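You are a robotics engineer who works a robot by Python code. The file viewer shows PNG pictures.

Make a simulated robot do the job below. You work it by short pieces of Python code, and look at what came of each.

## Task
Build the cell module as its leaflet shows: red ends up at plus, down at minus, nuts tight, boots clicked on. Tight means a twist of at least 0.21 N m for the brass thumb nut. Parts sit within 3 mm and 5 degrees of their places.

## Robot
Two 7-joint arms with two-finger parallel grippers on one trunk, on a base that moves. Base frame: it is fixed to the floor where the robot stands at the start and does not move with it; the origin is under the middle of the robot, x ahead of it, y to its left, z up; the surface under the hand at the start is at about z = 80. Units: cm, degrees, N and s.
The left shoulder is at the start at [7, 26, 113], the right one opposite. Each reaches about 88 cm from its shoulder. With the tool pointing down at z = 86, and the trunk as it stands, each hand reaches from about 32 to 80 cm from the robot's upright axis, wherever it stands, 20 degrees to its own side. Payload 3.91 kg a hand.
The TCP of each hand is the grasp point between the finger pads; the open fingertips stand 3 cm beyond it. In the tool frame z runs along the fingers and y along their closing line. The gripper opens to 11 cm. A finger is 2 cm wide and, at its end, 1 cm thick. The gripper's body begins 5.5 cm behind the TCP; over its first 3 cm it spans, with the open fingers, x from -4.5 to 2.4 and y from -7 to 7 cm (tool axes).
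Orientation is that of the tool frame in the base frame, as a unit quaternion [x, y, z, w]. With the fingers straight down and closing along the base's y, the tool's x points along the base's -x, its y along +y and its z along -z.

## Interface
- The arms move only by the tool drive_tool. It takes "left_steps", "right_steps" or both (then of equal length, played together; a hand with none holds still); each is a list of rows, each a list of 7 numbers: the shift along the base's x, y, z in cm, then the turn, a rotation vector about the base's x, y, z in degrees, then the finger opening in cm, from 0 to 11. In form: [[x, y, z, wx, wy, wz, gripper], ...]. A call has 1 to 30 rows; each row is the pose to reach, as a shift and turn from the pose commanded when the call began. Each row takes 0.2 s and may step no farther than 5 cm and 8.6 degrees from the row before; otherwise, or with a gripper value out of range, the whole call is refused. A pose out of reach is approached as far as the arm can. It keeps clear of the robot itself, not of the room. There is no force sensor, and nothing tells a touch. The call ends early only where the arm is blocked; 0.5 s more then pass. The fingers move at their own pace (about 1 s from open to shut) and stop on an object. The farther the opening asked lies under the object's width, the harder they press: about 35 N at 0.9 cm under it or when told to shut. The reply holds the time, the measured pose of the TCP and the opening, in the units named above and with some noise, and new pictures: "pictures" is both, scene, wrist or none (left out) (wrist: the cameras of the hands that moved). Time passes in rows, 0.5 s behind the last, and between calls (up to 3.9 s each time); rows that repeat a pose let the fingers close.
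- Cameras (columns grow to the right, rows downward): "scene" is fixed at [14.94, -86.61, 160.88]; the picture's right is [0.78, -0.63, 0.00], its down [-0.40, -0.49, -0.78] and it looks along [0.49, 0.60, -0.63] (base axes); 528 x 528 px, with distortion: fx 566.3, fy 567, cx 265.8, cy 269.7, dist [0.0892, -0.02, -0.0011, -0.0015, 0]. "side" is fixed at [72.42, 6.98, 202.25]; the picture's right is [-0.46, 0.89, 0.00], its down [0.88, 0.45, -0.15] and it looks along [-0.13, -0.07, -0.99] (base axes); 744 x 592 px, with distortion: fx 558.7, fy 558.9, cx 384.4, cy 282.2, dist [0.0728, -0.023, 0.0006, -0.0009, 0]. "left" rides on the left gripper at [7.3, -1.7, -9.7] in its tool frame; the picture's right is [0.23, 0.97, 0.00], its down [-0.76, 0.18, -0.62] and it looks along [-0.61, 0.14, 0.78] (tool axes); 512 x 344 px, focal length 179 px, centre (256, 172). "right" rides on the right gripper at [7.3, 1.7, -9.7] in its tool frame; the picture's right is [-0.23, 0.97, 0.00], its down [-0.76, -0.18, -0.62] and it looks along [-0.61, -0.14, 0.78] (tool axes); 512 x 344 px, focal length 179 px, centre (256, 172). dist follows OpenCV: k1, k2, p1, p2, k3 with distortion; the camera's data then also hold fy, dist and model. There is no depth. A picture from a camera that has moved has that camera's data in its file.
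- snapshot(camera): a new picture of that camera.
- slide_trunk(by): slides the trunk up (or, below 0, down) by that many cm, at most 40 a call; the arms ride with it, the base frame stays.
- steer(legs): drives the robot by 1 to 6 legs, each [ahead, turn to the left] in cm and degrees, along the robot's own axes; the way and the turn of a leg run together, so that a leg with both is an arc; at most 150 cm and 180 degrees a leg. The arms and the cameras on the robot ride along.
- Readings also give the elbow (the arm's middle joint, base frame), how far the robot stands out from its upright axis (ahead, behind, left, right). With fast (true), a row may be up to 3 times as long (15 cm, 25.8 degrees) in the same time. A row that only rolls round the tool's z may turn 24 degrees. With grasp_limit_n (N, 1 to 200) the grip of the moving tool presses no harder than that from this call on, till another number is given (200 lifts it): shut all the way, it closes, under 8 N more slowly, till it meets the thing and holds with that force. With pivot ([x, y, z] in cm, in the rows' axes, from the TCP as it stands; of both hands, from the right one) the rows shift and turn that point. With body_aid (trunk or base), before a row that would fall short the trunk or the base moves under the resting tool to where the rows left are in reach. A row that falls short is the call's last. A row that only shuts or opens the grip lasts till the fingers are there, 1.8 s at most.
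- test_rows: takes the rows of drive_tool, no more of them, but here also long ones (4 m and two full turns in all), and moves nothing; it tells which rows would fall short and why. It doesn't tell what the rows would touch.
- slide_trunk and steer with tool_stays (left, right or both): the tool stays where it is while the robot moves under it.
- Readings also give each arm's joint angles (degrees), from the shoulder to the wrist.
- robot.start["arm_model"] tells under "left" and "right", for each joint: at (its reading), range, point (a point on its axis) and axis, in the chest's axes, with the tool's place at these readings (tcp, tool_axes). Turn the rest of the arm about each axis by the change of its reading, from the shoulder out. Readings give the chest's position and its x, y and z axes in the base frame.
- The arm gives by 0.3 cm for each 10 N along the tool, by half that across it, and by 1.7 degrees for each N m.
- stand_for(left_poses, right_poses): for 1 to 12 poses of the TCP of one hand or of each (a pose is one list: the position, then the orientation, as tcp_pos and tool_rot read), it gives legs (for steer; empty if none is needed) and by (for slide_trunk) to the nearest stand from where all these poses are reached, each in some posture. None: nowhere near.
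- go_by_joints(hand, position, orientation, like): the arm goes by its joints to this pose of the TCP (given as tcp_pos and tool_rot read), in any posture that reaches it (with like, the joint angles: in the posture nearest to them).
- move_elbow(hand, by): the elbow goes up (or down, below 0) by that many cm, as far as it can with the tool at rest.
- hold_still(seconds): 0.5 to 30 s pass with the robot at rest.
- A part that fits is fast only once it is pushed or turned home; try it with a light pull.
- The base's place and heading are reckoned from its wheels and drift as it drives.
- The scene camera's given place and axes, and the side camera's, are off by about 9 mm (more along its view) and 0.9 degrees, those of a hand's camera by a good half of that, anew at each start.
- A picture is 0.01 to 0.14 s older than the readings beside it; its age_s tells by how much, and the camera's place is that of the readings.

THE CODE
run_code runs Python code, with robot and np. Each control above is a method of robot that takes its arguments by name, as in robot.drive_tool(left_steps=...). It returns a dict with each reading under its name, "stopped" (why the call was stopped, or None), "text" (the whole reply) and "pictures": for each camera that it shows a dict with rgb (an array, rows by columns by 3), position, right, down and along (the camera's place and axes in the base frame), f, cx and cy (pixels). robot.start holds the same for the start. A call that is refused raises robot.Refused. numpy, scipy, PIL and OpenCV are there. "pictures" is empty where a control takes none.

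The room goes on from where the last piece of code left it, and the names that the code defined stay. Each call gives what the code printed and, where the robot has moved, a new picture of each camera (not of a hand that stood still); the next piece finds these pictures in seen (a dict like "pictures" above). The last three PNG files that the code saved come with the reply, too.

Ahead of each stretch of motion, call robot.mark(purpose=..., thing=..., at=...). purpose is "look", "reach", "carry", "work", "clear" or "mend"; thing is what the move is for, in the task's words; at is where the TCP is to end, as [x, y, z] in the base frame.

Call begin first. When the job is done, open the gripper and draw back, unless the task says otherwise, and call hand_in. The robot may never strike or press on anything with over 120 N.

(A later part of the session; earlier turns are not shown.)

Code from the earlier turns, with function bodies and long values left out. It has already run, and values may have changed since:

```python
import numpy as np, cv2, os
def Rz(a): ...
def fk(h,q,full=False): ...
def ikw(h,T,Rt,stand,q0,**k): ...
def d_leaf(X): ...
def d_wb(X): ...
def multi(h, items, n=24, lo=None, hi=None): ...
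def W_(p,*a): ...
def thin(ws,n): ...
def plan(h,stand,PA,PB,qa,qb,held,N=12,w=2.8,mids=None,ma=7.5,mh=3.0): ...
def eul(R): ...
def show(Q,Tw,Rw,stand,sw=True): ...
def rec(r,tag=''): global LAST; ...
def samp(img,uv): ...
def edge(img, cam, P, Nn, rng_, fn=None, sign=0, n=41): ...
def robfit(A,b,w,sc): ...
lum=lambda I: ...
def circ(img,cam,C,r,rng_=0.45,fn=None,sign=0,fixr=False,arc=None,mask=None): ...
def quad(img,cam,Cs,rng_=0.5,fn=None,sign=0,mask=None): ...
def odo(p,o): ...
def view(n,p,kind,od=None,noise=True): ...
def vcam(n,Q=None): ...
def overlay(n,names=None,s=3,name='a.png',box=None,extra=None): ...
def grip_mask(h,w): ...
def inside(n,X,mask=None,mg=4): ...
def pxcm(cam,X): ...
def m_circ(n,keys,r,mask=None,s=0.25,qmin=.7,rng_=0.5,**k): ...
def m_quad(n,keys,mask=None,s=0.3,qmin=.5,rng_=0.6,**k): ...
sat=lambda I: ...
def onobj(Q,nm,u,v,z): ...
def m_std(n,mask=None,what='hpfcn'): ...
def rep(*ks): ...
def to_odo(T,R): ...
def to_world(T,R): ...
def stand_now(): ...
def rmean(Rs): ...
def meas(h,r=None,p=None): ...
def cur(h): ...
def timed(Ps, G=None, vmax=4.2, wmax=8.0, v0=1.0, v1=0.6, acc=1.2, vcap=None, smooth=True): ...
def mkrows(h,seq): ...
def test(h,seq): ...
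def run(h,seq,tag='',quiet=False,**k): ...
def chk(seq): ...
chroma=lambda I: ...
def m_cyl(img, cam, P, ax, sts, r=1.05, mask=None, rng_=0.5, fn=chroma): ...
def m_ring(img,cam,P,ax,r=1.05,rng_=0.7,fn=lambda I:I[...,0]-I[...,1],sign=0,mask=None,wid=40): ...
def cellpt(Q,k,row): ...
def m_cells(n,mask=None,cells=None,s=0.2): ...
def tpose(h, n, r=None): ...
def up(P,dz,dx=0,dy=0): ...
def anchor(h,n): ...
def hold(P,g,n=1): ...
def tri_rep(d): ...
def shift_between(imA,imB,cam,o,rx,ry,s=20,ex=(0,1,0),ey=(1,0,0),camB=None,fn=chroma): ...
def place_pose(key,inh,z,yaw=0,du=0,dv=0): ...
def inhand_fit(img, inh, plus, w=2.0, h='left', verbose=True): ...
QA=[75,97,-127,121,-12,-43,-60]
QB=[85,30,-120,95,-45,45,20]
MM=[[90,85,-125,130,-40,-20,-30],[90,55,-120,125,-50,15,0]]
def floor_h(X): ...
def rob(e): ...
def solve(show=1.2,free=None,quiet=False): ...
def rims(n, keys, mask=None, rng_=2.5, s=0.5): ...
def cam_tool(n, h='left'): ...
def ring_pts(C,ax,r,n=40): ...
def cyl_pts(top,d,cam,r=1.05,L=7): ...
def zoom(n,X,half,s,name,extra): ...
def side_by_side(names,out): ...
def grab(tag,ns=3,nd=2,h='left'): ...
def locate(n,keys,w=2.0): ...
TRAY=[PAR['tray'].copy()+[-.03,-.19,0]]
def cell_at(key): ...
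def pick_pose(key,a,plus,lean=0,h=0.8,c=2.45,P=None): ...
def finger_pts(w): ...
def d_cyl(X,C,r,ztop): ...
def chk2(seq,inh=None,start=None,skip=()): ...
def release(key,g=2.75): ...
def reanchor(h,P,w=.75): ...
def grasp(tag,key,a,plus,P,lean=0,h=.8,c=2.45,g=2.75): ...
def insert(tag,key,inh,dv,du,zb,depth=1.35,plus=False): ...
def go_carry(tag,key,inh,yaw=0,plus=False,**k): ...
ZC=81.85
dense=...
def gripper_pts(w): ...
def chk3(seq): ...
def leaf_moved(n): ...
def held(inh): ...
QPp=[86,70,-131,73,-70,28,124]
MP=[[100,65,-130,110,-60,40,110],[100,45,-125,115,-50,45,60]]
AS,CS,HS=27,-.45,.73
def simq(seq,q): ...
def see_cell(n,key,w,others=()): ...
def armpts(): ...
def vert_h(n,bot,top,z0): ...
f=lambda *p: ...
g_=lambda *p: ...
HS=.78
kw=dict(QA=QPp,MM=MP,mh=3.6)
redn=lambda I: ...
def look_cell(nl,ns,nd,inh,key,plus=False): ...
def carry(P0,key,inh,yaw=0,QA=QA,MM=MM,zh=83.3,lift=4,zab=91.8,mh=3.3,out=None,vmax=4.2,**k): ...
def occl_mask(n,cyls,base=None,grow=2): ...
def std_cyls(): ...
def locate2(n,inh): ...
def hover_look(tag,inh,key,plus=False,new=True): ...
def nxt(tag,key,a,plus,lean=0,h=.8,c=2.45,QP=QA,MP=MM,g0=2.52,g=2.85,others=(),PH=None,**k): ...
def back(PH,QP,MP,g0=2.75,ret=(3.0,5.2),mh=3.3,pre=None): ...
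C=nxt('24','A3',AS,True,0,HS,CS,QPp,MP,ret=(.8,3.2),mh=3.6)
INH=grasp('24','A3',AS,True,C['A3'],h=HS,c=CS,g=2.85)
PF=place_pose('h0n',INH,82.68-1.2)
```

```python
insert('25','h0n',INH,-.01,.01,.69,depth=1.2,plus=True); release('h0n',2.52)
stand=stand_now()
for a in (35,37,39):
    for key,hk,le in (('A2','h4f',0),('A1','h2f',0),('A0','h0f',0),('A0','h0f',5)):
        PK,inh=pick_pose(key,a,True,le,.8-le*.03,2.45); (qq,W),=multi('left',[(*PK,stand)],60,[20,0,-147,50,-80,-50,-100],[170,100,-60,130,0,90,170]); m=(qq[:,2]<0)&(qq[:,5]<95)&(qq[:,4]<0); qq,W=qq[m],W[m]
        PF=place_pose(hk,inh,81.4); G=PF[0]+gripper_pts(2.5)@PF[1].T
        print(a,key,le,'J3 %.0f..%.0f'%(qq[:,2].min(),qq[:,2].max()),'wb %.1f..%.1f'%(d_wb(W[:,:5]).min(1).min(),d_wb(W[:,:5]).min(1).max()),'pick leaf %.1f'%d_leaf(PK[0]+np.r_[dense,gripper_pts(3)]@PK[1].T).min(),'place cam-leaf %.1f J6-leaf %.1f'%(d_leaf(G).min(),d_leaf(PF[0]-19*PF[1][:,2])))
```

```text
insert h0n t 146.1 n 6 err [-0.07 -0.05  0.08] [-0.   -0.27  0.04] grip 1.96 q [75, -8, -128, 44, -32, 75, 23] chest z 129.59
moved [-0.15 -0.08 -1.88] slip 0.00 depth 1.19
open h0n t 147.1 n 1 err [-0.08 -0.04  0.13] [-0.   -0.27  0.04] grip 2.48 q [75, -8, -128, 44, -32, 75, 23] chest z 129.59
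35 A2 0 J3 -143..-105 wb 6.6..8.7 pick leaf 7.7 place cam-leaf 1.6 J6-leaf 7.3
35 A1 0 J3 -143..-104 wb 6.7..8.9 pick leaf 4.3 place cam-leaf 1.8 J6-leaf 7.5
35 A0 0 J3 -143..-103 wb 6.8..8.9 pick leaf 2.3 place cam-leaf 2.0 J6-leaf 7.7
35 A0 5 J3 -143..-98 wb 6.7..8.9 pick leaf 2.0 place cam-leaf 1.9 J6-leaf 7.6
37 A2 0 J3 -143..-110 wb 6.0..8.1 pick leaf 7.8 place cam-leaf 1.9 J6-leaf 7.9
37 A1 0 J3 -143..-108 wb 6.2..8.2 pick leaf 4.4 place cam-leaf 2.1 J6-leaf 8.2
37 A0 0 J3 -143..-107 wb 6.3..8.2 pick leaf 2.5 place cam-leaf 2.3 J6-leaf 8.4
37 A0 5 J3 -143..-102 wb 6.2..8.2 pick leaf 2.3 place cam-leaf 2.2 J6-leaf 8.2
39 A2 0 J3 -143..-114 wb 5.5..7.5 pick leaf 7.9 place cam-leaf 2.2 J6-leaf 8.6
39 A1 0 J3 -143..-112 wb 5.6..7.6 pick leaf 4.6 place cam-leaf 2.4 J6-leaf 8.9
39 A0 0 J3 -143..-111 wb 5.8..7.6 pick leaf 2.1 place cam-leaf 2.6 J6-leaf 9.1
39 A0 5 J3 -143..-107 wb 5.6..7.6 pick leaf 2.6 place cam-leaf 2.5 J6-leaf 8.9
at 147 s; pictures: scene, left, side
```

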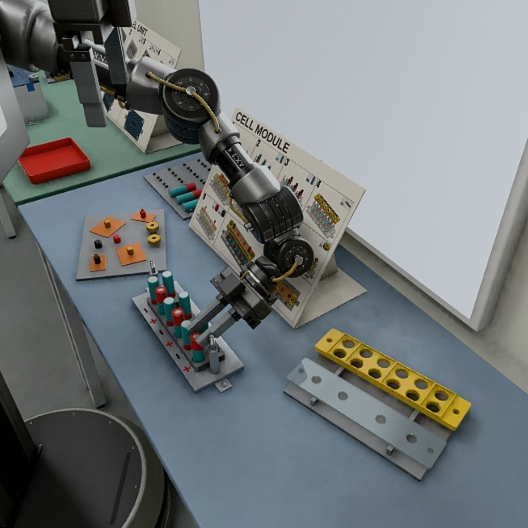

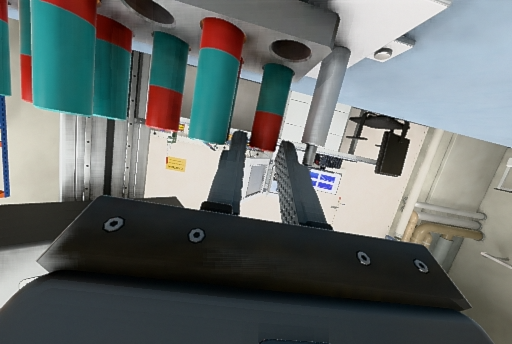

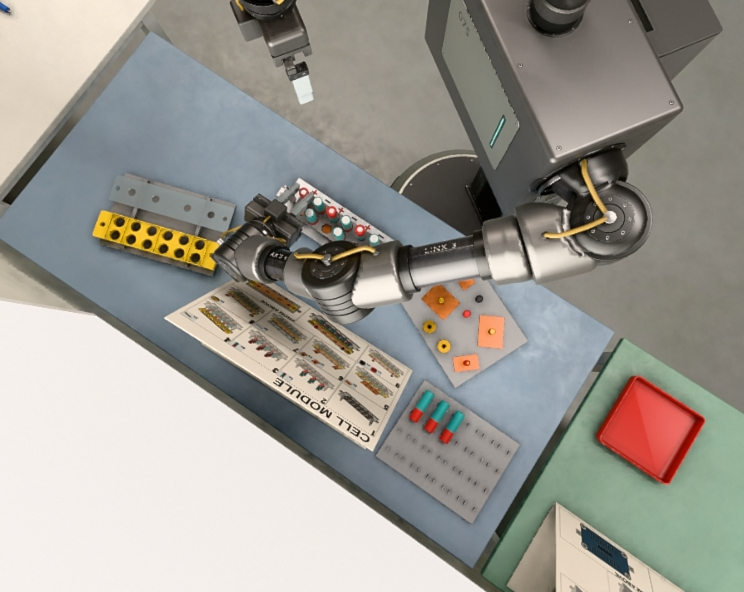

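```python
AD=35
C=nxt('26','A2',AD,True,0,.8,2.45,QPp,MP,ret=(.6,3.4),mh=3.6); armpts()
INH=grasp('26','A2',AD,True,C['A2'],g=2.85); armpts()
PF=place_pose('h4f',INH,82.68-1.3); chk2(hold(PF,2.52)*2)
go_carry('27','h4f',INH,plus=True,**kw); armpts()
```

```text
cost 124 len 60 turn 181 margins [80, 20, 16, 30, 15, 43, 33] arm-leaf 8.2 wb 7.9 hand-leaf 3.5 hand-wb 6.2 floor 0.6
26 every row is in reach
hand-leaf 3.0 hand-wb 6.2 zmin 84.4 J6-leaf 8.2 J6-wb 8.9
near: {'post0': (0.43, 0), 'h1n': (0.27, 0), 'h1f': (0.27, 0), 'h0n': (0.2, 0)}
leaf by row [4.7 5.1 4.7 4.1 3.7 3.5 3.4 3.4 3.5 3.6 3.7 3.8 3.7 3.6 3.  3.2 3.1 3.2 3.2 3.5 3.6 4.1 5.7 6.7 7.2]
local ik end [  70.   58. -110.   69.  -77.   27.  131.] leaf 8.2 wb 6.8 err 0.0
to A2 t 152.8 n 26 err [-0.06 -0.07  0.02] [ 0.1   0.31 -0.11] grip 2.86 q [80, 60, -119, 76, -76, 30, 136] chest z 129.56
A2 off (v,u) [ 0.06 -0.05] dia 2.00 red end -0.029046863354078814
wb [21.45  7.36  8.91 12.08] leaf [30.1  11.38 13.19 13.15]
grasp A2 t 154.5 n 6 err [0.06 0.04 0.07] [ 0.06  0.2  -0.22] grip 1.96 q [76, 56, -122, 72, -70, 32, 135] chest z 129.46
at grasp, off aim (v,u,z) [0.02 0.03 0.06]
in hand: top -0.01 ring -0.01 bottom -0.12 side [ 0.03 -0.07] n [-0.08 -0.99  0.11]
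wb [20.99  7.34  8.71 11.89] leaf [27.55 10.57 13.96 13.85]
near: {'h5f': (0.28, 0), 'h3f': (0.28, 0)}
cost 73 len 46 turn 180 margins [79, 43, 16, 28, 15, 65, 33] arm-leaf 8.4 wb 7.8 hand-leaf 3.3 hand-wb 6.1 floor 0.5
29 every row is in reach
hand-leaf 2.5 hand-wb 6.1 zmin 82.2 J6-leaf 8.2 J6-wb 8.8
near: {'h5f': (0.49, 27), 'h4n': (0.89, 24), 'h3f': (0.49, 27)}
carry t 160.7 n 29 err [-0.13 -0.05 -0.01] [-0.14 -0.02  0.06] grip 1.96 q [78, 17, -119, 80, -45, 48, 13] chest z 129.76
cost 14.3 n 43 rimL27:0.74
rim pts 37 cells [] v [-0.07  0.06  0.03  0.04  0.06 -0.04]
model: bottom [-0.15 -0.11  0.59] top [-0.14 -0.07  7.59]
L27 at 6.0 dir [-0.14  0.99 -0.01] edges [ 0.17 -0.05] shift 0.107
S27 at 5.8 dir [ 0.94 -0.35 -0.  ] edges [-0.17 -0.32] shift 0.074
S27 at 3.9 dir [ 0.94 -0.35 -0.  ] edges [-0.19  0.03] shift -0.111
S27 at 1.7 dir [ 0.94 -0.35 -0.  ] edges [-0.06 -0.  ] shift -0.031
D27 at 4.8 dir [-0.76  0.65 -0.  ] edges [-0.02  0.01] shift -0.016
S27 top nub [-0.04 -0.12  0.  ] r 0.46 q 0.79
D27 top nub [0.07 0.08 0.  ] r 0.55 q 1.00
in hand: top 0.09 ring 0.0 bottom -0.1 side [ 0.17 -0.05] n [-0.08 -0.99  0.11]
wb [21.69 23.   24.09 28.6 ] leaf [17.41 11.01  8.17 10.46]
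at 161 s; pictures: scene, left, side, a.png, b.png
```

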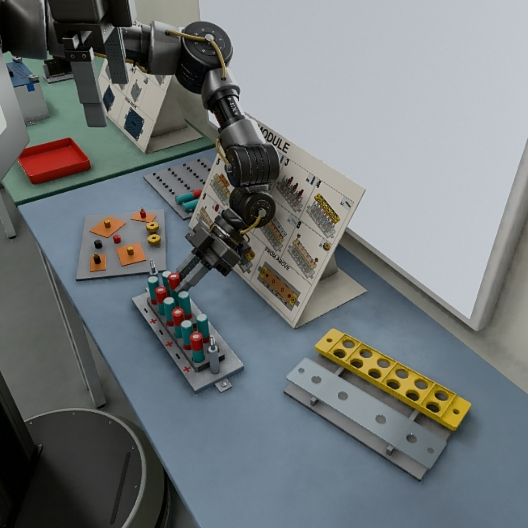

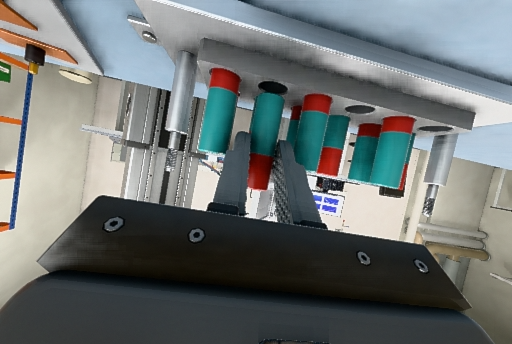

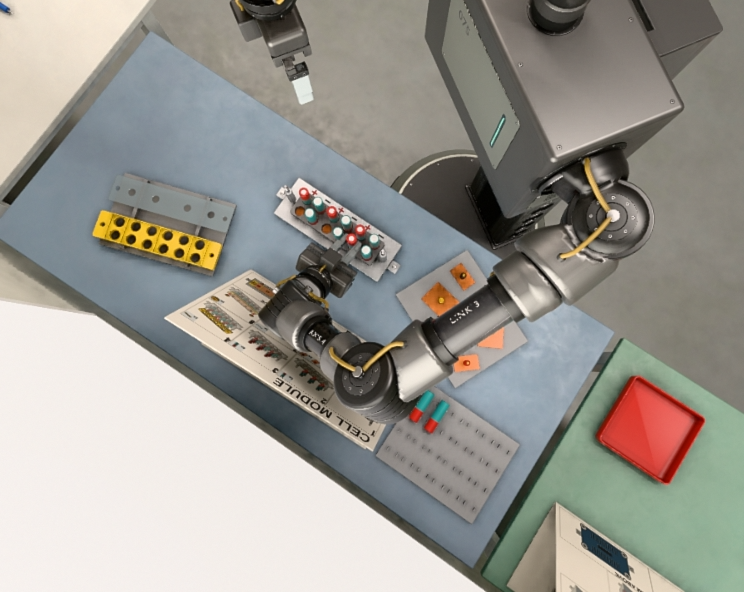

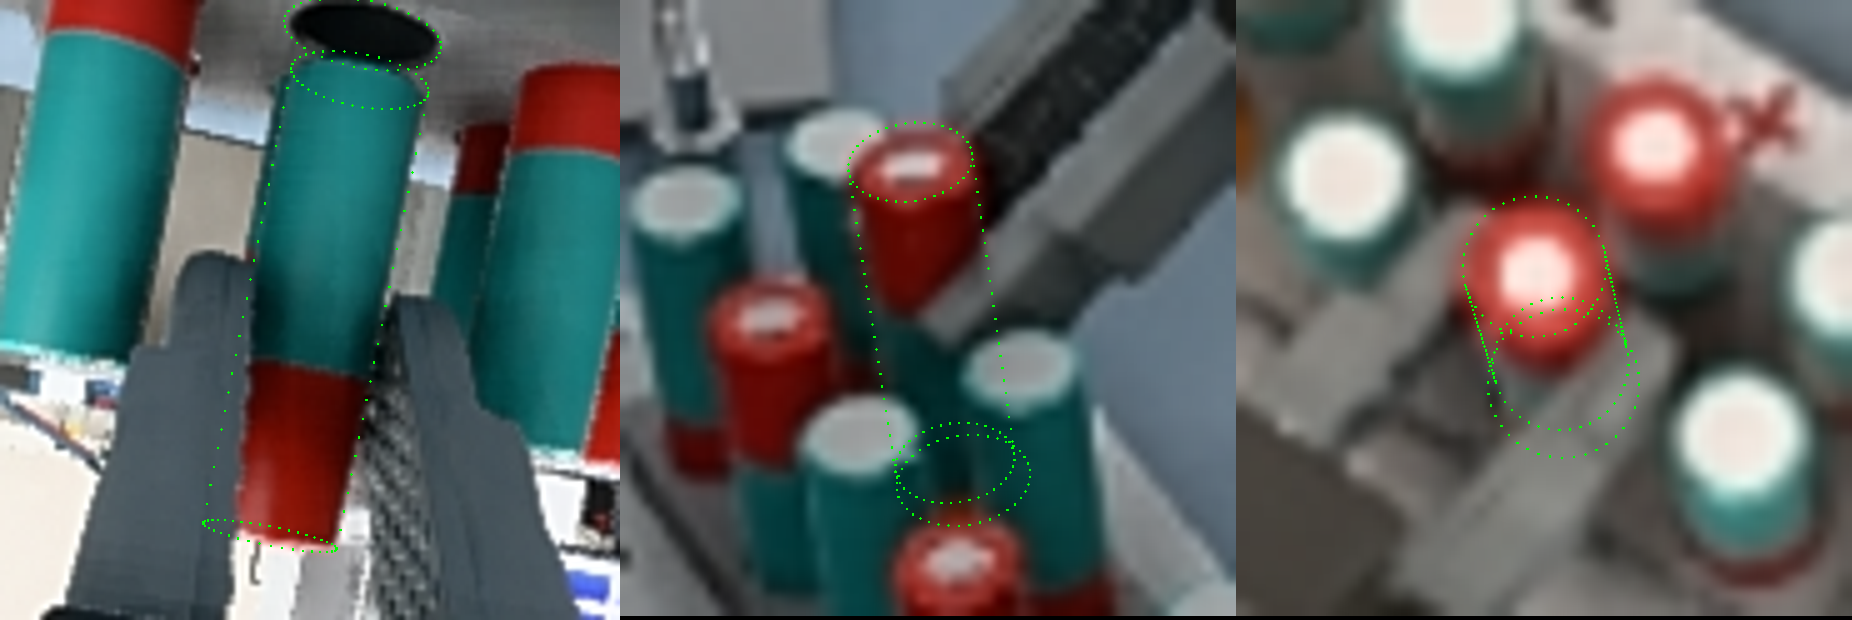

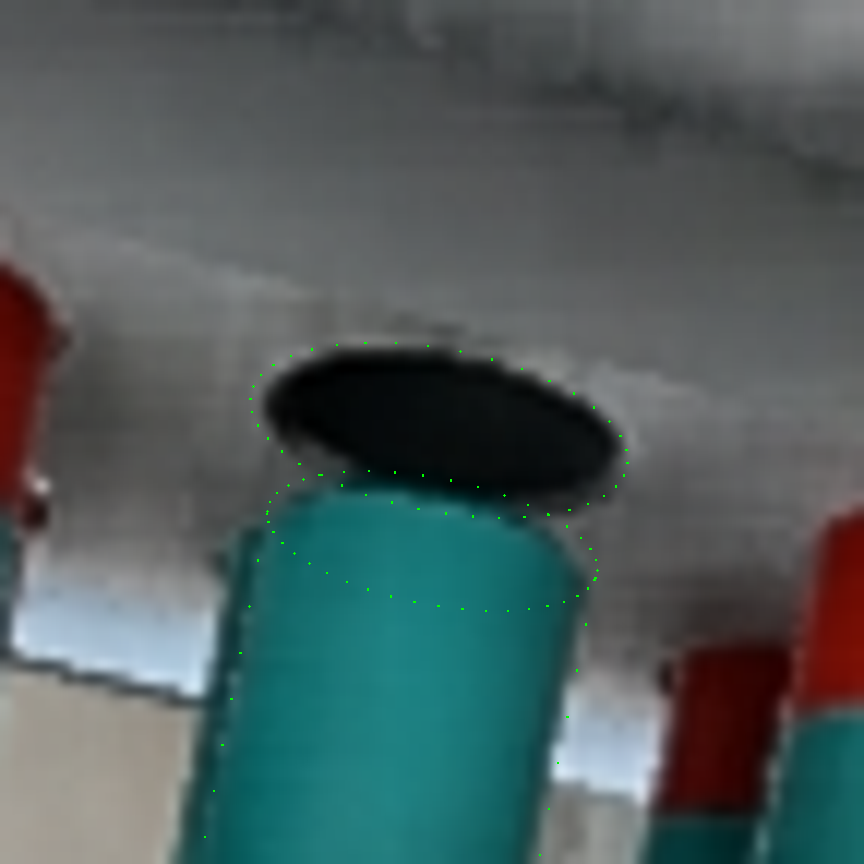

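```python
insert('27','h4f',INH,.12,.08,.59,depth=1.3,plus=True); release('h4f',2.52)
C=nxt('28','A1',AD,True,0,.8,2.45,QPp,MP,ret=(2.0,5.2),mh=3.6); armpts()
INH=grasp('28','A1',AD,True,C['A1'],g=2.85); armpts()
sq,HV=carry(cur('left'),'h2f',INH,0,**kw); t=test('left',sq); print(len(sq),t); chk(sq); chk2(sq,INH); chk3(sq); simq(sq,np.array(LAST['left_joint angles']));
```

```text
insert h4f t 162.3 n 6 err [-0.2  -0.01 -0.08] [-0.23  0.09  0.11] grip 1.96 q [76, 15, -120, 77, -45, 48, 11] chest z 129.76
moved [ 0.14  0.09 -1.94] slip -0.00 depth 1.34
open h4f t 163.0 n 1 err [ 0.11  0.08 -0.11] [-0.23  0.09  0.11] grip 2.46 q [76, 16, -120, 77, -45, 48, 11] chest z 129.76
cost 77 len 43 turn 181 margins [81, 41, 17, 30, 17, 62, 27] arm-leaf 8.3 wb 8.1 hand-leaf 3.3 hand-wb 6.2 floor 0.6
27 every row is in reach
hand-leaf 1.6 hand-wb 6.2 zmin 84.5 J6-leaf 7.3 J6-wb 8.9
near: {'h5f': (0.2, 0), 'h3f': (0.36, 0), 'h4f': (0.13, 0)}
leaf by row [1.7 2.  2.5 3.  3.4 3.7 3.9 3.9 3.9 4.  3.8 3.7 3.6 3.5 3.  3.3 3.8 3.6 3.9 3.5 3.7 2.8 2.8 3.5 3.7 3.6]
local ik end [  74.   54. -117.   72.  -72.   30.  138.] leaf 7.3 wb 7.4 err 0.0
to A1 t 169.1 n 27 err [-0.05 -0.08 -0.1 ] [ 0.04 -0.16  0.14] grip 2.87 q [79, 57, -116, 77, -75, 30, 140] chest z 129.73
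A1 off (v,u) [-0.04 -0.09] dia 1.98 red end -0.03459667324956
wb [20.74  7.49  8.93 12.08] leaf [28.29  8.69  9.81  9.71]
grasp A1 t 171.1 n 6 err [ 0.09 -0.08  0.09] [0.02 0.2  0.03] grip 1.98 q [74, 53, -118, 71, -71, 31, 138] chest z 129.94
at grasp, off aim (v,u,z) [ 0.12 -0.01  0.09]
in hand: top 0.0 ring -0.02 bottom -0.15 side [ 0.03 -0.06] n [-0.08 -0.99  0.11]
wb [20.54  7.37  8.73 11.9 ] leaf [25.63  7.53 10.7  10.53]
cost 96 len 50 turn 181 margins [80, 32, 18, 31, 17, 58, 27] arm-leaf 8.2 wb 8.2 hand-leaf 3.2 hand-wb 6.2 floor 0.5
29 every row is in reach
hand-leaf 2.7 hand-wb 6.2 zmin 82.2 J6-leaf 8.2 J6-wb 8.9
near: {'h3f': (0.49, 27), 'h2n': (0.89, 24), 'h1f': (0.49, 27)}
leaf by row [3.6 3.6 3.3 2.7 2.9 3.5 3.5 3.6 3.6 3.6 3.2 3.5 3.4 3.5 3.8 3.9 4.1 4.3 4.5 4.9 5.3 5.9 6.3 6.3 5.3 4.2 3.2 2.7]
local ik end [  79.    5. -124.   65.  -40.   57.   16.] leaf 7.7 wb 7.5 err 0.0
at 171 s; pictures: scene, left, side
```

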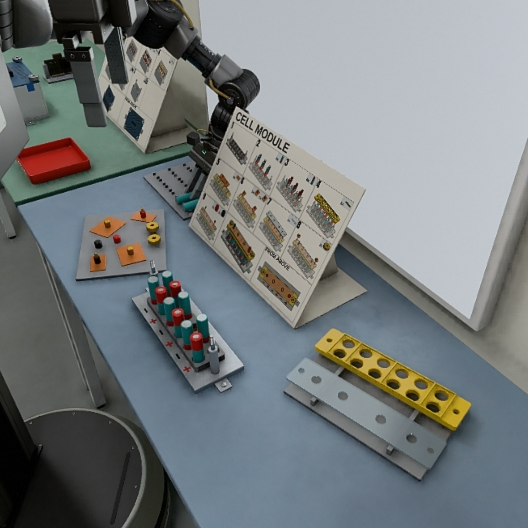

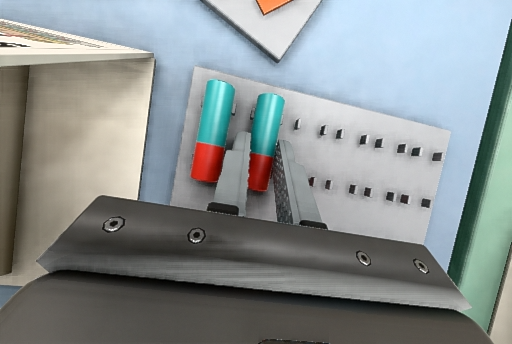

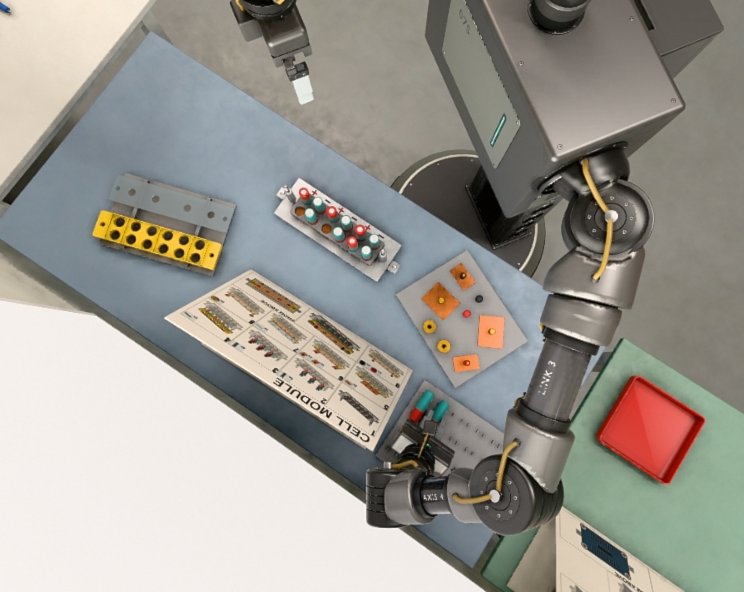

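```python
robot.mark(purpose='carry',thing='cell',at=[float(x) for x in HV[0]])
run('left',sq,'carry'); hover_look('29',INH,'h2f',True); armpts()
stand=stand_now()
for a,le,h_,c_ in ((35,0,.8,2.45),(35,8,.55,2.45),(35,11,.5,2.45),(35,14,.4,2.45),(38,11,.5,2.45)):
    PK,inh=pick_pose('A0',a,True,le,h_,c_); (qq,W),=multi('left',[(*PK,stand)],80,[20,0,-147,50,-80,-50,-100],[170,100,-60,130,0,90,170]); m=(qq[:,2]<-100)&(qq[:,2]>-130)&(qq[:,5]<95)&(qq[:,4]<0); qq,W=qq[m],W[m]
    fa=np.stack([W[:,0]*(1-t)+W[:,2]*t for t in np.linspace(0,1,8)],1)
    print(a,le,'J5-leaf %.1f..%.1f'%(d_leaf(W[:,2]).min(),d_leaf(W[:,2]).max()),'forearm %.1f'%d_leaf(fa).min(),'J6 %.1f'%d_leaf(W[:,3]).min(),'wb %.1f'%d_wb(W[:,:5]).min(),'hand %.1f'%d_leaf(PK[0]+np.r_[dense,gripper_pts(3)]@PK[1].T).min(),'low %.2f'%((PK[0]+finger_pts(2.7)@PK[1].T)[:,2].min()-ZC))
```

```text
carry t 177.4 n 29 err [-0.02  0.04  0.06] [ 0.02 -0.02  0.11] grip 1.98 q [78, 5, -123, 66, -42, 56, 16] chest z 129.79
cost 19.7 n 32 rimL29:1.13
rim pts 26 cells [] v [ 0.07  0.05  0.03  0.03 -0.03 -0.02]
model: bottom [0.01 0.08 0.7 ] top [0.  0.1 7.7]
L29 at 6.0 dir [-0.14  0.99 -0.  ] edges [ 0.06 -0.04] shift 0.054
S29 at 5.8 dir [ 0.93 -0.38  0.  ] edges [-0.33 -0.12] shift -0.104
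S29 at 3.9 dir [ 0.93 -0.38  0.  ] edges [-0.18  0.07] shift -0.124
S29 at 1.7 dir [ 0.93 -0.38  0.  ] edges [-0.11  0.01] shift -0.064
D29 at 4.8 dir [-0.84  0.54 -0.  ] edges [ 0.2  -0.09] shift 0.147
S29 top nub [-0.1  -0.21  0.  ] r 0.48 q 0.79
D29 top nub [0.04 0.02 0.  ] r 0.55 q 1.00
in hand: top 0.1 ring 0.0 bottom -0.1 side [ 0.06 -0.04] n [-0.08 -0.99  0.11]
wb [25.08 24.16 24.08 28.58] leaf [19.94 12.3   8.46 10.75]
35 0 J5-leaf 4.3..5.7 forearm 4.3 J6 7.8 wb 6.8 hand 2.3 low -0.80
35 8 J5-leaf 6.7..7.7 forearm 6.7 J6 9.6 wb 6.9 hand 2.1 low -0.87
35 11 J5-leaf 7.7..8.3 forearm 7.7 J6 10.4 wb 7.3 hand 2.2 low -0.94
35 14 J5-leaf 8.7..9.3 forearm 8.7 J6 11.2 wb 7.2 hand 2.5 low -0.96
38 11 J5-leaf 7.4..8.6 forearm 7.4 J6 11.0 wb 5.8 hand 2.6 low -0.94
at 177 s; pictures: scene, left, side, a.png, b.png
```

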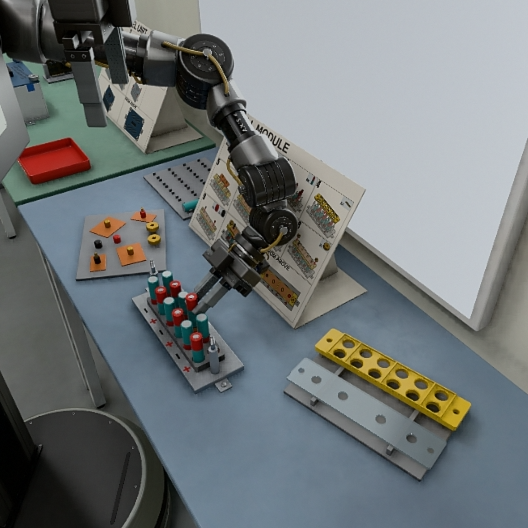

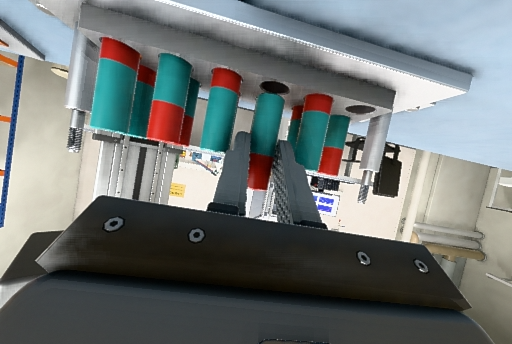

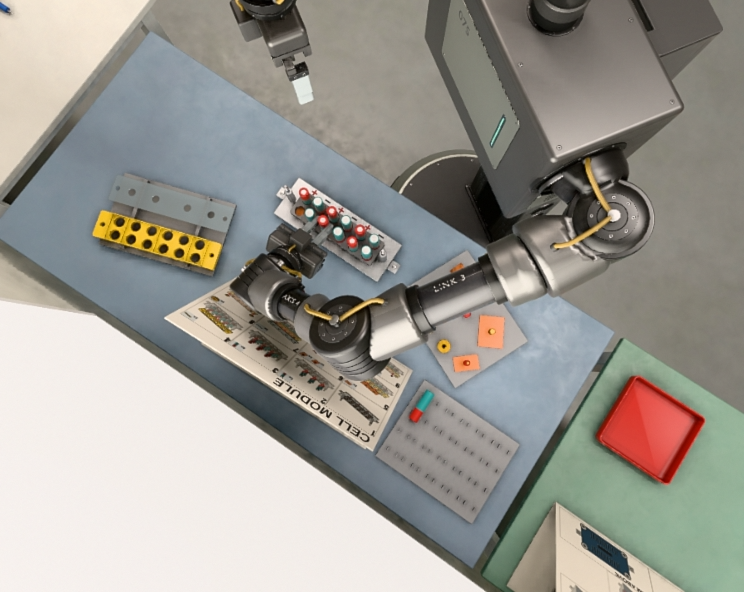

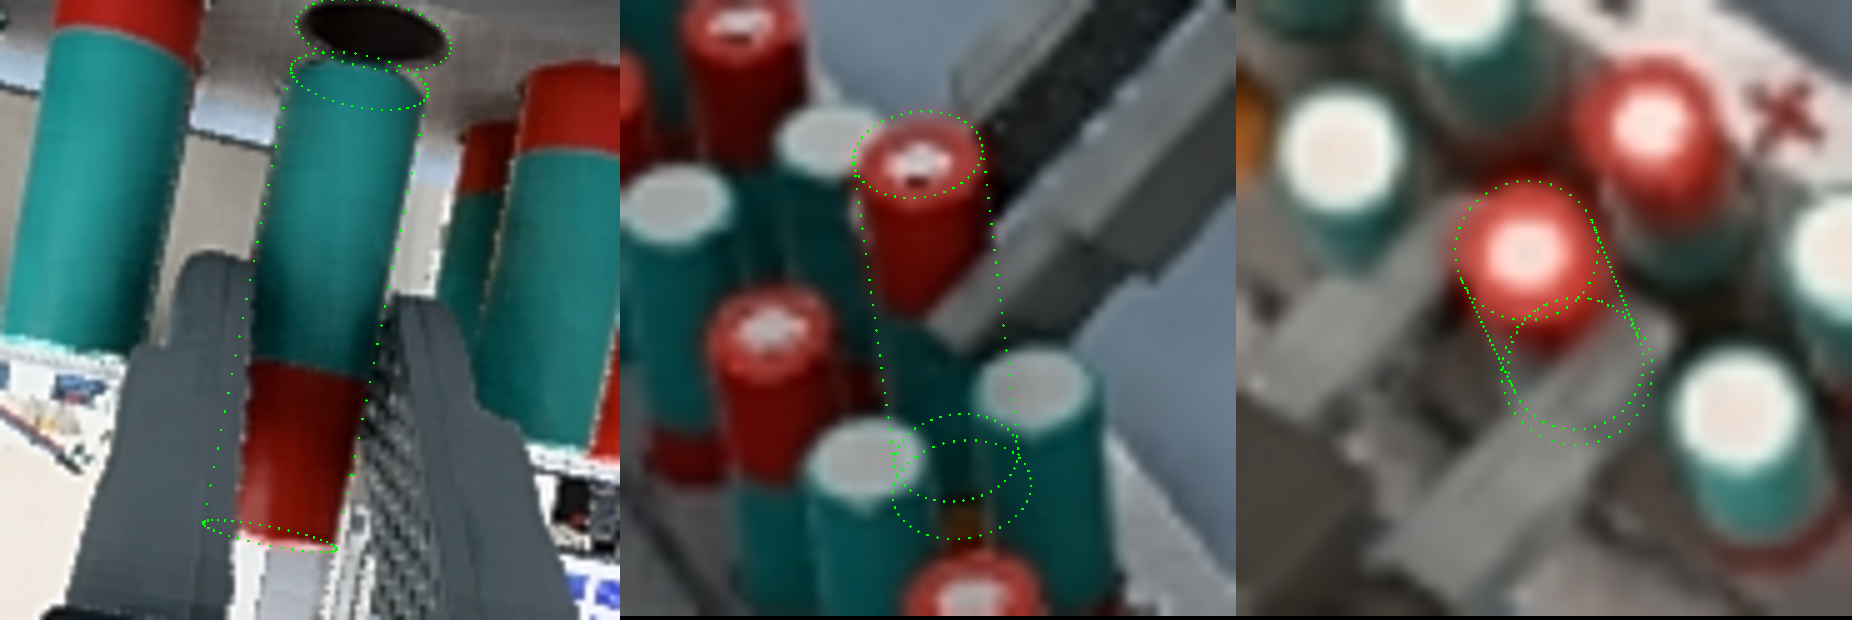

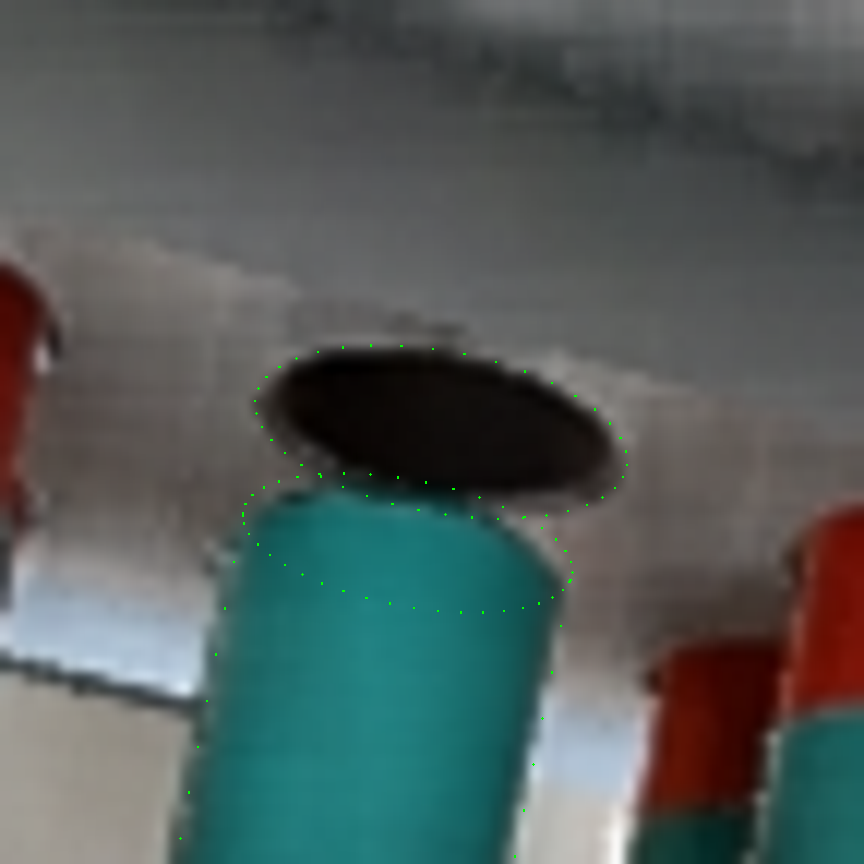

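```python
insert('29','h2f',INH,0,-.09,.70,depth=1.3,plus=True); release('h2f',2.52)
def simq(seq,q):
    stand=stand_now(); out=[]
    for T,R,g in seq:
        q,e=ikw('left',T,R,stand,q,mg=0); t,Rq,A,Pp=fk('left',q,True); Wp=Pp@Rz(stand[2]).T+[stand[0],stand[1],stand[3]]
        fa=np.r_[Wp[3:],[Wp[3]*(1-t)+Wp[4]*t for t in (.3,.5,.7,.85)]]; out.append((q,d_leaf(fa).min(),d_wb(fa).min(),e))
    print('local ik end',np.round(q),'wb %.1f err %.1f'%(min(o[2] for o in out),max(o[3] for o in out)),'arm-leaf',np.round([o[1] for o in out],1)); return q
LE=11; Mt=Rz(TRAY[0][2]); PK,inh=pick_pose('A0',AD,True,LE,.5,2.45); PH=(PK[0]+3.4*(Mt@[0,np.sin(np.radians(LE)),np.cos(np.radians(LE))]),PK[1])
sq=back(PH,QPp,MP,2.52,ret=(2.0,5.2),mh=3.8,pre=Mt@[-.8,1.8,1.0]); sq=[(T,R,2.52 if i<9 else 2.85) for i,(T,R,_) in enumerate(sq)]
print(len(sq),test('left',sq)); chk(sq); chk2(sq,start=(*cur('left'),2.52)); chk3(sq); simq(sq+hold(PK,0),np.array(LAST['left_joint angles']));
```

```text
insert h2f t 179.0 n 6 err [ 0.03 -0.06  0.19] [-0.03 -0.02  0.26] grip 1.98 q [76, 3, -125, 61, -41, 58, 14] chest z 129.79
moved [ 0.02 -0.2  -1.99] slip -0.00 depth 1.29
open h2f t 179.7 n 1 err [ 0.04 -0.08  0.19] [-0.03 -0.02  0.26] grip 2.56 q [76, 3, -125, 61, -41, 58, 14] chest z 129.79
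cost 99 len 49 turn 173 margins [81, 30, 20, 31, 21, 54, 32] arm-leaf 8.3 wb 9.0 hand-leaf 3.2 hand-wb 7.0 floor 0.6
27 every row is in reach
hand-leaf 1.9 hand-wb 6.2 zmin 84.2 J6-leaf 7.6 J6-wb 8.9
near: {'h3f': (0.37, 1), 'h1f': (0.19, 1), 'h2f': (0.12, 1)}
leaf by row [2.  2.3 2.8 3.4 3.7 3.8 3.9 3.9 3.9 3.9 3.8 3.7 3.5 3.6 3.1 3.5 3.9 3.8 4.  3.9 3.8 3.1 3.1 3.5 3.  2.1]
local ik end [  73.   55. -113.   73.  -66.   34.  136.] wb 7.7 err 0.0 arm-leaf [ 7.6  7.8  8.2  8.7  9.   8.9  8.9  8.9  8.9  8.9  8.8  8.7  8.4  8.2  8.4  8.8  9.   9.2  9.6  9.9 10.3 10.6 10.6 10.5 10.4  9.9  9.2  8. ]
at 180 s; pictures: scene, left, side
```

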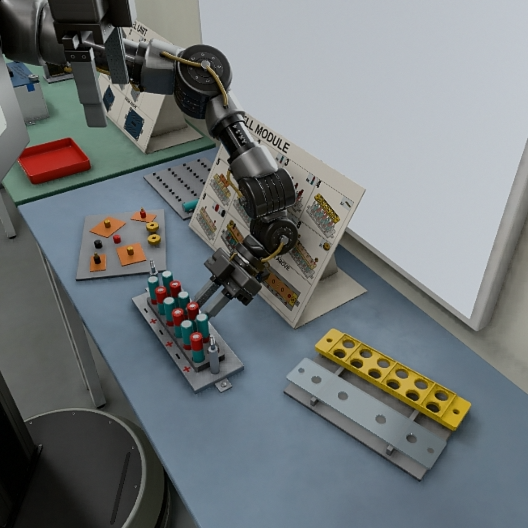

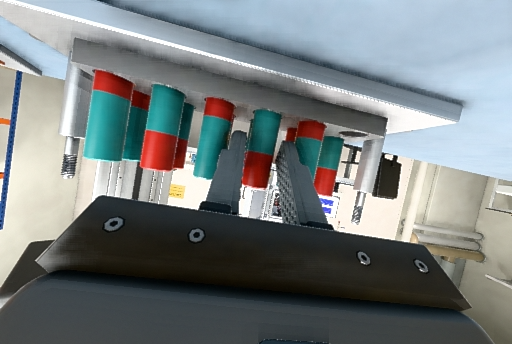

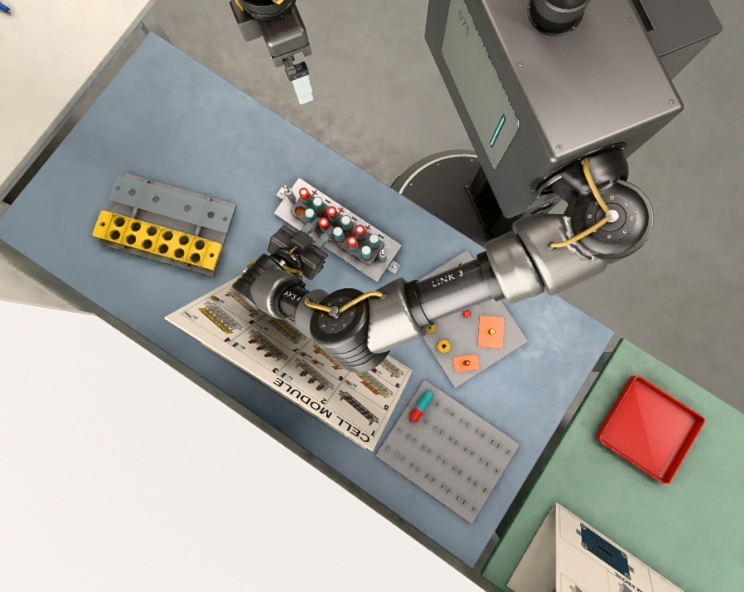

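```python
robot.mark(purpose='reach',thing='cell',at=[float(x) for x in PH[0]])
run('left',sq,'to A0'); grab('30',0,2); C=see_cell('L30','A0',2.85); armpts(); leaf_moved('D30')
INH=grasp('30','A0',AD,True,C['A0'],lean=LE,h=.5,g=2.85); armpts()
kw2=dict(QA=QPp,MM=MP,mh=3.8,out=[Mt@[0,.35,1.8],Mt@[-.8,2.2,4.2]])
sq,HV=carry(cur('left'),'h0f',INH,0,**kw2); t=test('left',sq); print(len(sq),t); chk(sq); chk2(sq,INH); chk3(sq); simq(sq,np.array(LAST['left_joint angles']))
print(min(d_leaf(T+held(INH)[:4]@R.T).min()-1.05 for T,R,g in sq)); PF=place_pose('h0f',INH,82.68-1.3); chk2(hold(PF,2.52)*2); print(test('left',thin(sq,25)+hold(PF,0)))
```

```text
to A0 t 185.7 n 27 err [-0.13  0.01  0.05] [ 0.08  0.09 -0.29] grip 2.87 q [78, 58, -115, 78, -68, 35, 137] chest z 130.07
A0 off (v,u) [-0.05 -0.07] dia 1.97 red end -0.0001723677675783273
wb [21.19  7.79  8.82 12.  ] leaf [29.36  9.6  10.16  9.26]
leaflet moved [0.   0.   0.01] -0.01 1.00
grasp A0 t 187.5 n 6 err [ 0.11 -0.05 -0.05] [0.01 0.1  0.22] grip 1.96 q [73, 55, -115, 73, -65, 35, 136] chest z 130.07
at grasp, off aim (v,u,z) [ 0.15  0.03 -0.06]
in hand: top 0.07 ring 0.04 bottom -0.06 side [-0.04 -0.02] n [-0.08 -0.99  0.11]
wb [20.98  7.75  8.75 11.91] leaf [26.56  8.   10.51  9.58]
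cost 127 len 56 turn 173 margins [82, 21, 19, 31, 21, 48, 32] arm-leaf 8.4 wb 9.0 hand-leaf 3.3 hand-wb 7.0 floor 0.3
30 every row is in reach
hand-leaf 1.9 hand-wb 6.2 zmin 82.3 J6-leaf 8.3 J6-wb 8.9
near: {'h1f': (0.49, 27), 'h0n': (0.89, 26), 'post0': (1.0, 28)}
leaf by row [1.9 2.6 3.  2.3 2.3 3.1 3.1 3.4 3.5 3.6 3.5 3.2 3.7 3.5 3.6 3.8 4.  4.2 4.3 4.5 4.7 5.1 5.8 6.4 6.4 5.3 4.3 3.3 2.8]
local ik end [  76.  -10. -132.   41.  -35.   73.   20.] wb 7.9 err 0.0 arm-leaf [ 8.3  9.3 10.2  9.9  9.8  9.6  9.4  9.2  9.   8.9  8.8  8.8  8.5  8.3  8.3  8.7  9.   9.2  9.3  9.5  9.7 10.1 10.6 11.3 12.  12.  11.  10.   9.   8.4]
3.6013825549689304
near: {'post0': (0.52, 0), 'h1f': (0.28, 0)}
every row is in reach
at 188 s; pictures: scene, left, side
```

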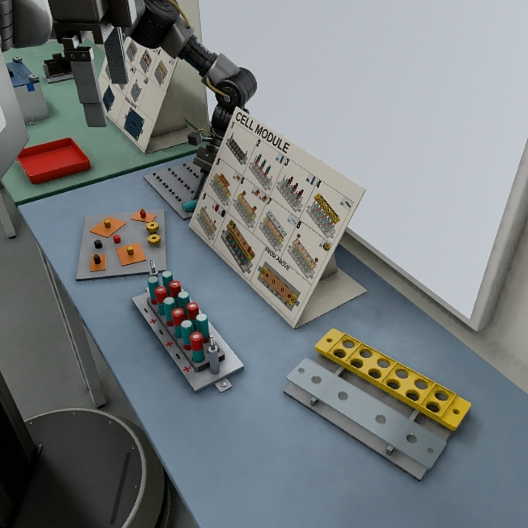

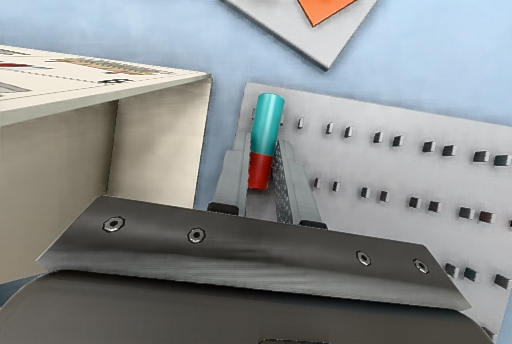

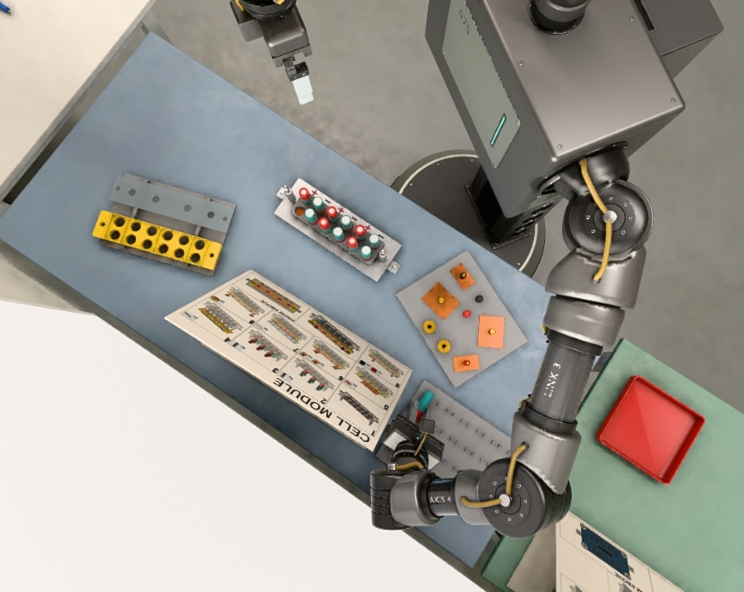

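```python
robot.mark(purpose='carry',thing='cell',at=[float(x) for x in HV[0]])
run('left',sq,'carry'); hover_look('31',INH,'h0f',True); armpts()
```

```text
carry t 194.0 n 30 err [ 0.1   0.15 -0.01] [0.03 0.33 0.11] grip 1.96 q [77, -9, -133, 43, -32, 72, 23] chest z 129.88
cost 11.9 n 17 rimL31:1.34
rim pts 11 cells [] v [ 0.03 -0.07 -0.02 -0.04 -0.02 -0.  ]
model: bottom [0.09 0.1  0.62] top [0.12 0.1  7.62]
L31 at 6.0 dir [-0.14  0.99  0.  ] edges [ 0.04 -0.01] shift 0.024
S31 at 5.8 dir [ 0.91 -0.42 -0.  ] edges [-0.11  0.05] shift -0.080
S31 at 3.9 dir [ 0.91 -0.42 -0.  ] edges [-0.21  0.09] shift -0.147
S31 at 1.7 dir [ 0.91 -0.42 -0.  ] edges [-0.16  0.05] shift -0.104
D31 at 4.8 dir [-0.9   0.43  0.  ] edges [ 0.01 -0.14] shift 0.072
S31 top nub [-0.14 -0.19  0.  ] r 0.47 q 1.00
D31 top nub [-0.02  0.04  0.  ] r 0.55 q 1.00
in hand: top 0.11 ring 0.0 bottom -0.1 side [ 0.02 -0.01] n [-0.08 -0.99  0.11]
wb [31.07 25.78 23.82 28.34] leaf [23.99 13.48  8.37 10.68]
at 194 s; pictures: scene, left, side, a.png, b.png
```

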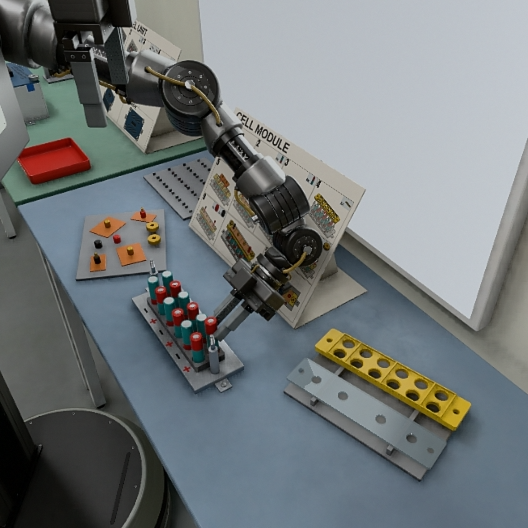

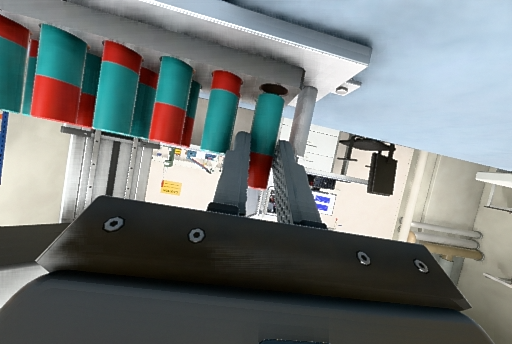

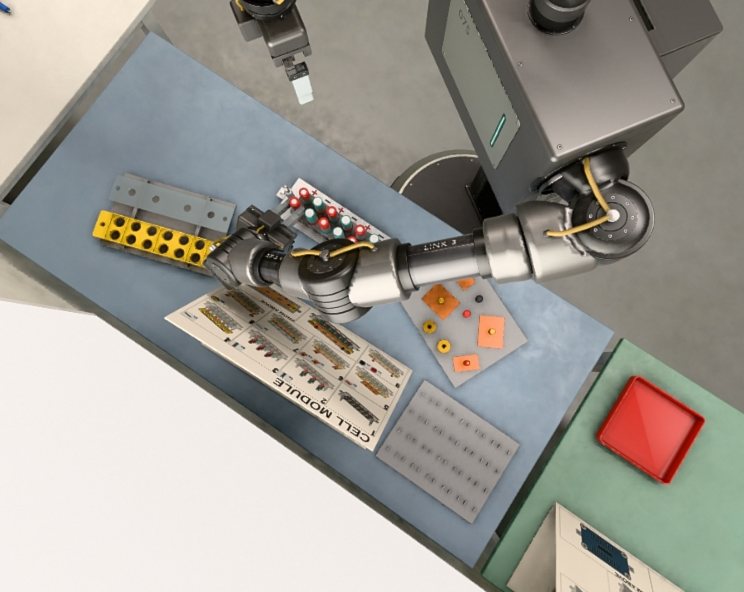

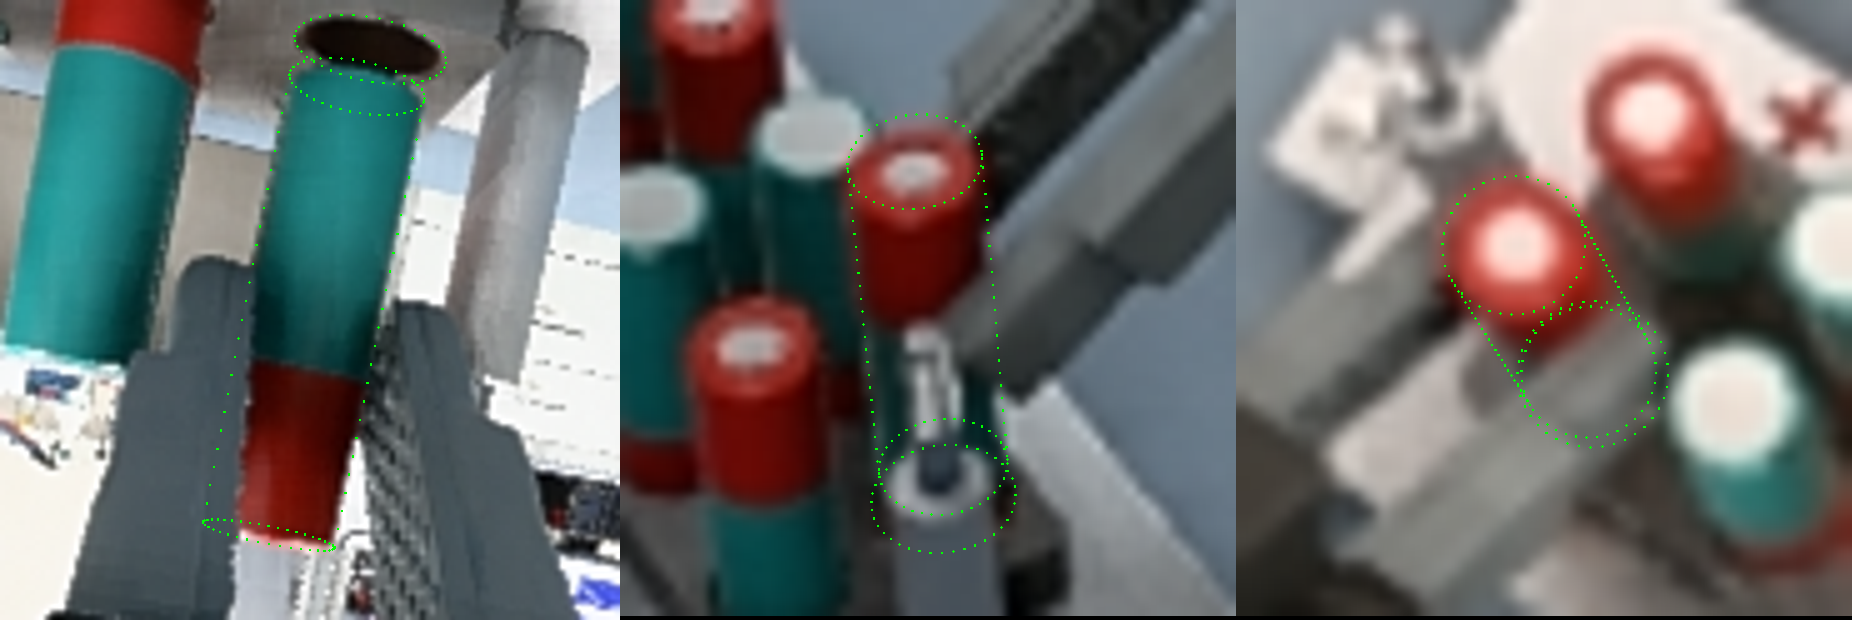

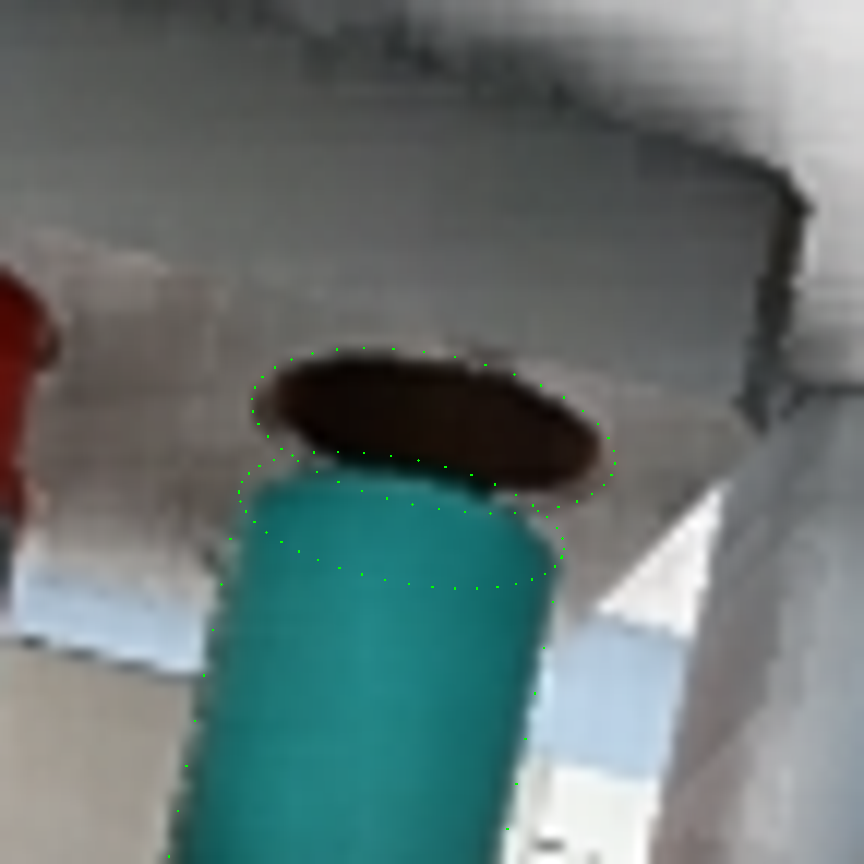

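```python
import inspect
insert('31','h0f',INH,-.02,-.11,.62,depth=1.3,plus=True)
release('h0f',2.52)
print(LAST['text'])
```

```text
insert h0f t 195.6 n 6 err [-0.01  0.08 -0.18] [0.09 0.33 0.21] grip 1.96 q [74, -11, -136, 37, -29, 75, 23] chest z 129.89
moved [-0.09 -0.17 -2.07] slip -0.00 depth 1.45
open h0f t 196.4 n 1 err [ 0.11 -0.01 -0.07] [0.09 0.33 0.21] grip 2.56 q [74, -11, -136, 37, -29, 75, 23] chest z 129.89
time_s: 196.4
left_tcp_pos: [54.18, -25.57, 86.81]
left_tool_rot: [0.885, -0.039, -0.464, -0.021]
left_grip_width: 2.56
left_joint angles: [73.8, -10.8, -135.7, 37.0, -29.3, 75.1, 22.9]
left_elbow: [62.92, -4.91, 117.62]
right_tcp_pos: [42.21, -23.54, 134.34]
right_tool_rot: [0.334, 0.942, 0.001, 0.0]
right_grip_width: 11.0
right_joint angles: [138.9, 18.3, -89.3, 114.3, -83.8, 48.9, -170.9]
right_elbow: [22.5, -38.46, 157.84]
left joints allow a turn about the tool's z of: [220.0, -170.0]
trunk travel left (down, up): [-80.8, 13.2]
robot x, y, heading: [20.13, 8.41, -39.3]
stands out: [67.1, 28.4, 32.7, 40.5]
chest position: [20.01, 8.31, 129.89]
chest axes: [[0.7763, -0.6304, -0.0002], [0.6304, 0.7763, 0.0001], [0.0001, -0.0002, 1.0]]
at 196 s; pictures: scene, left, side
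```

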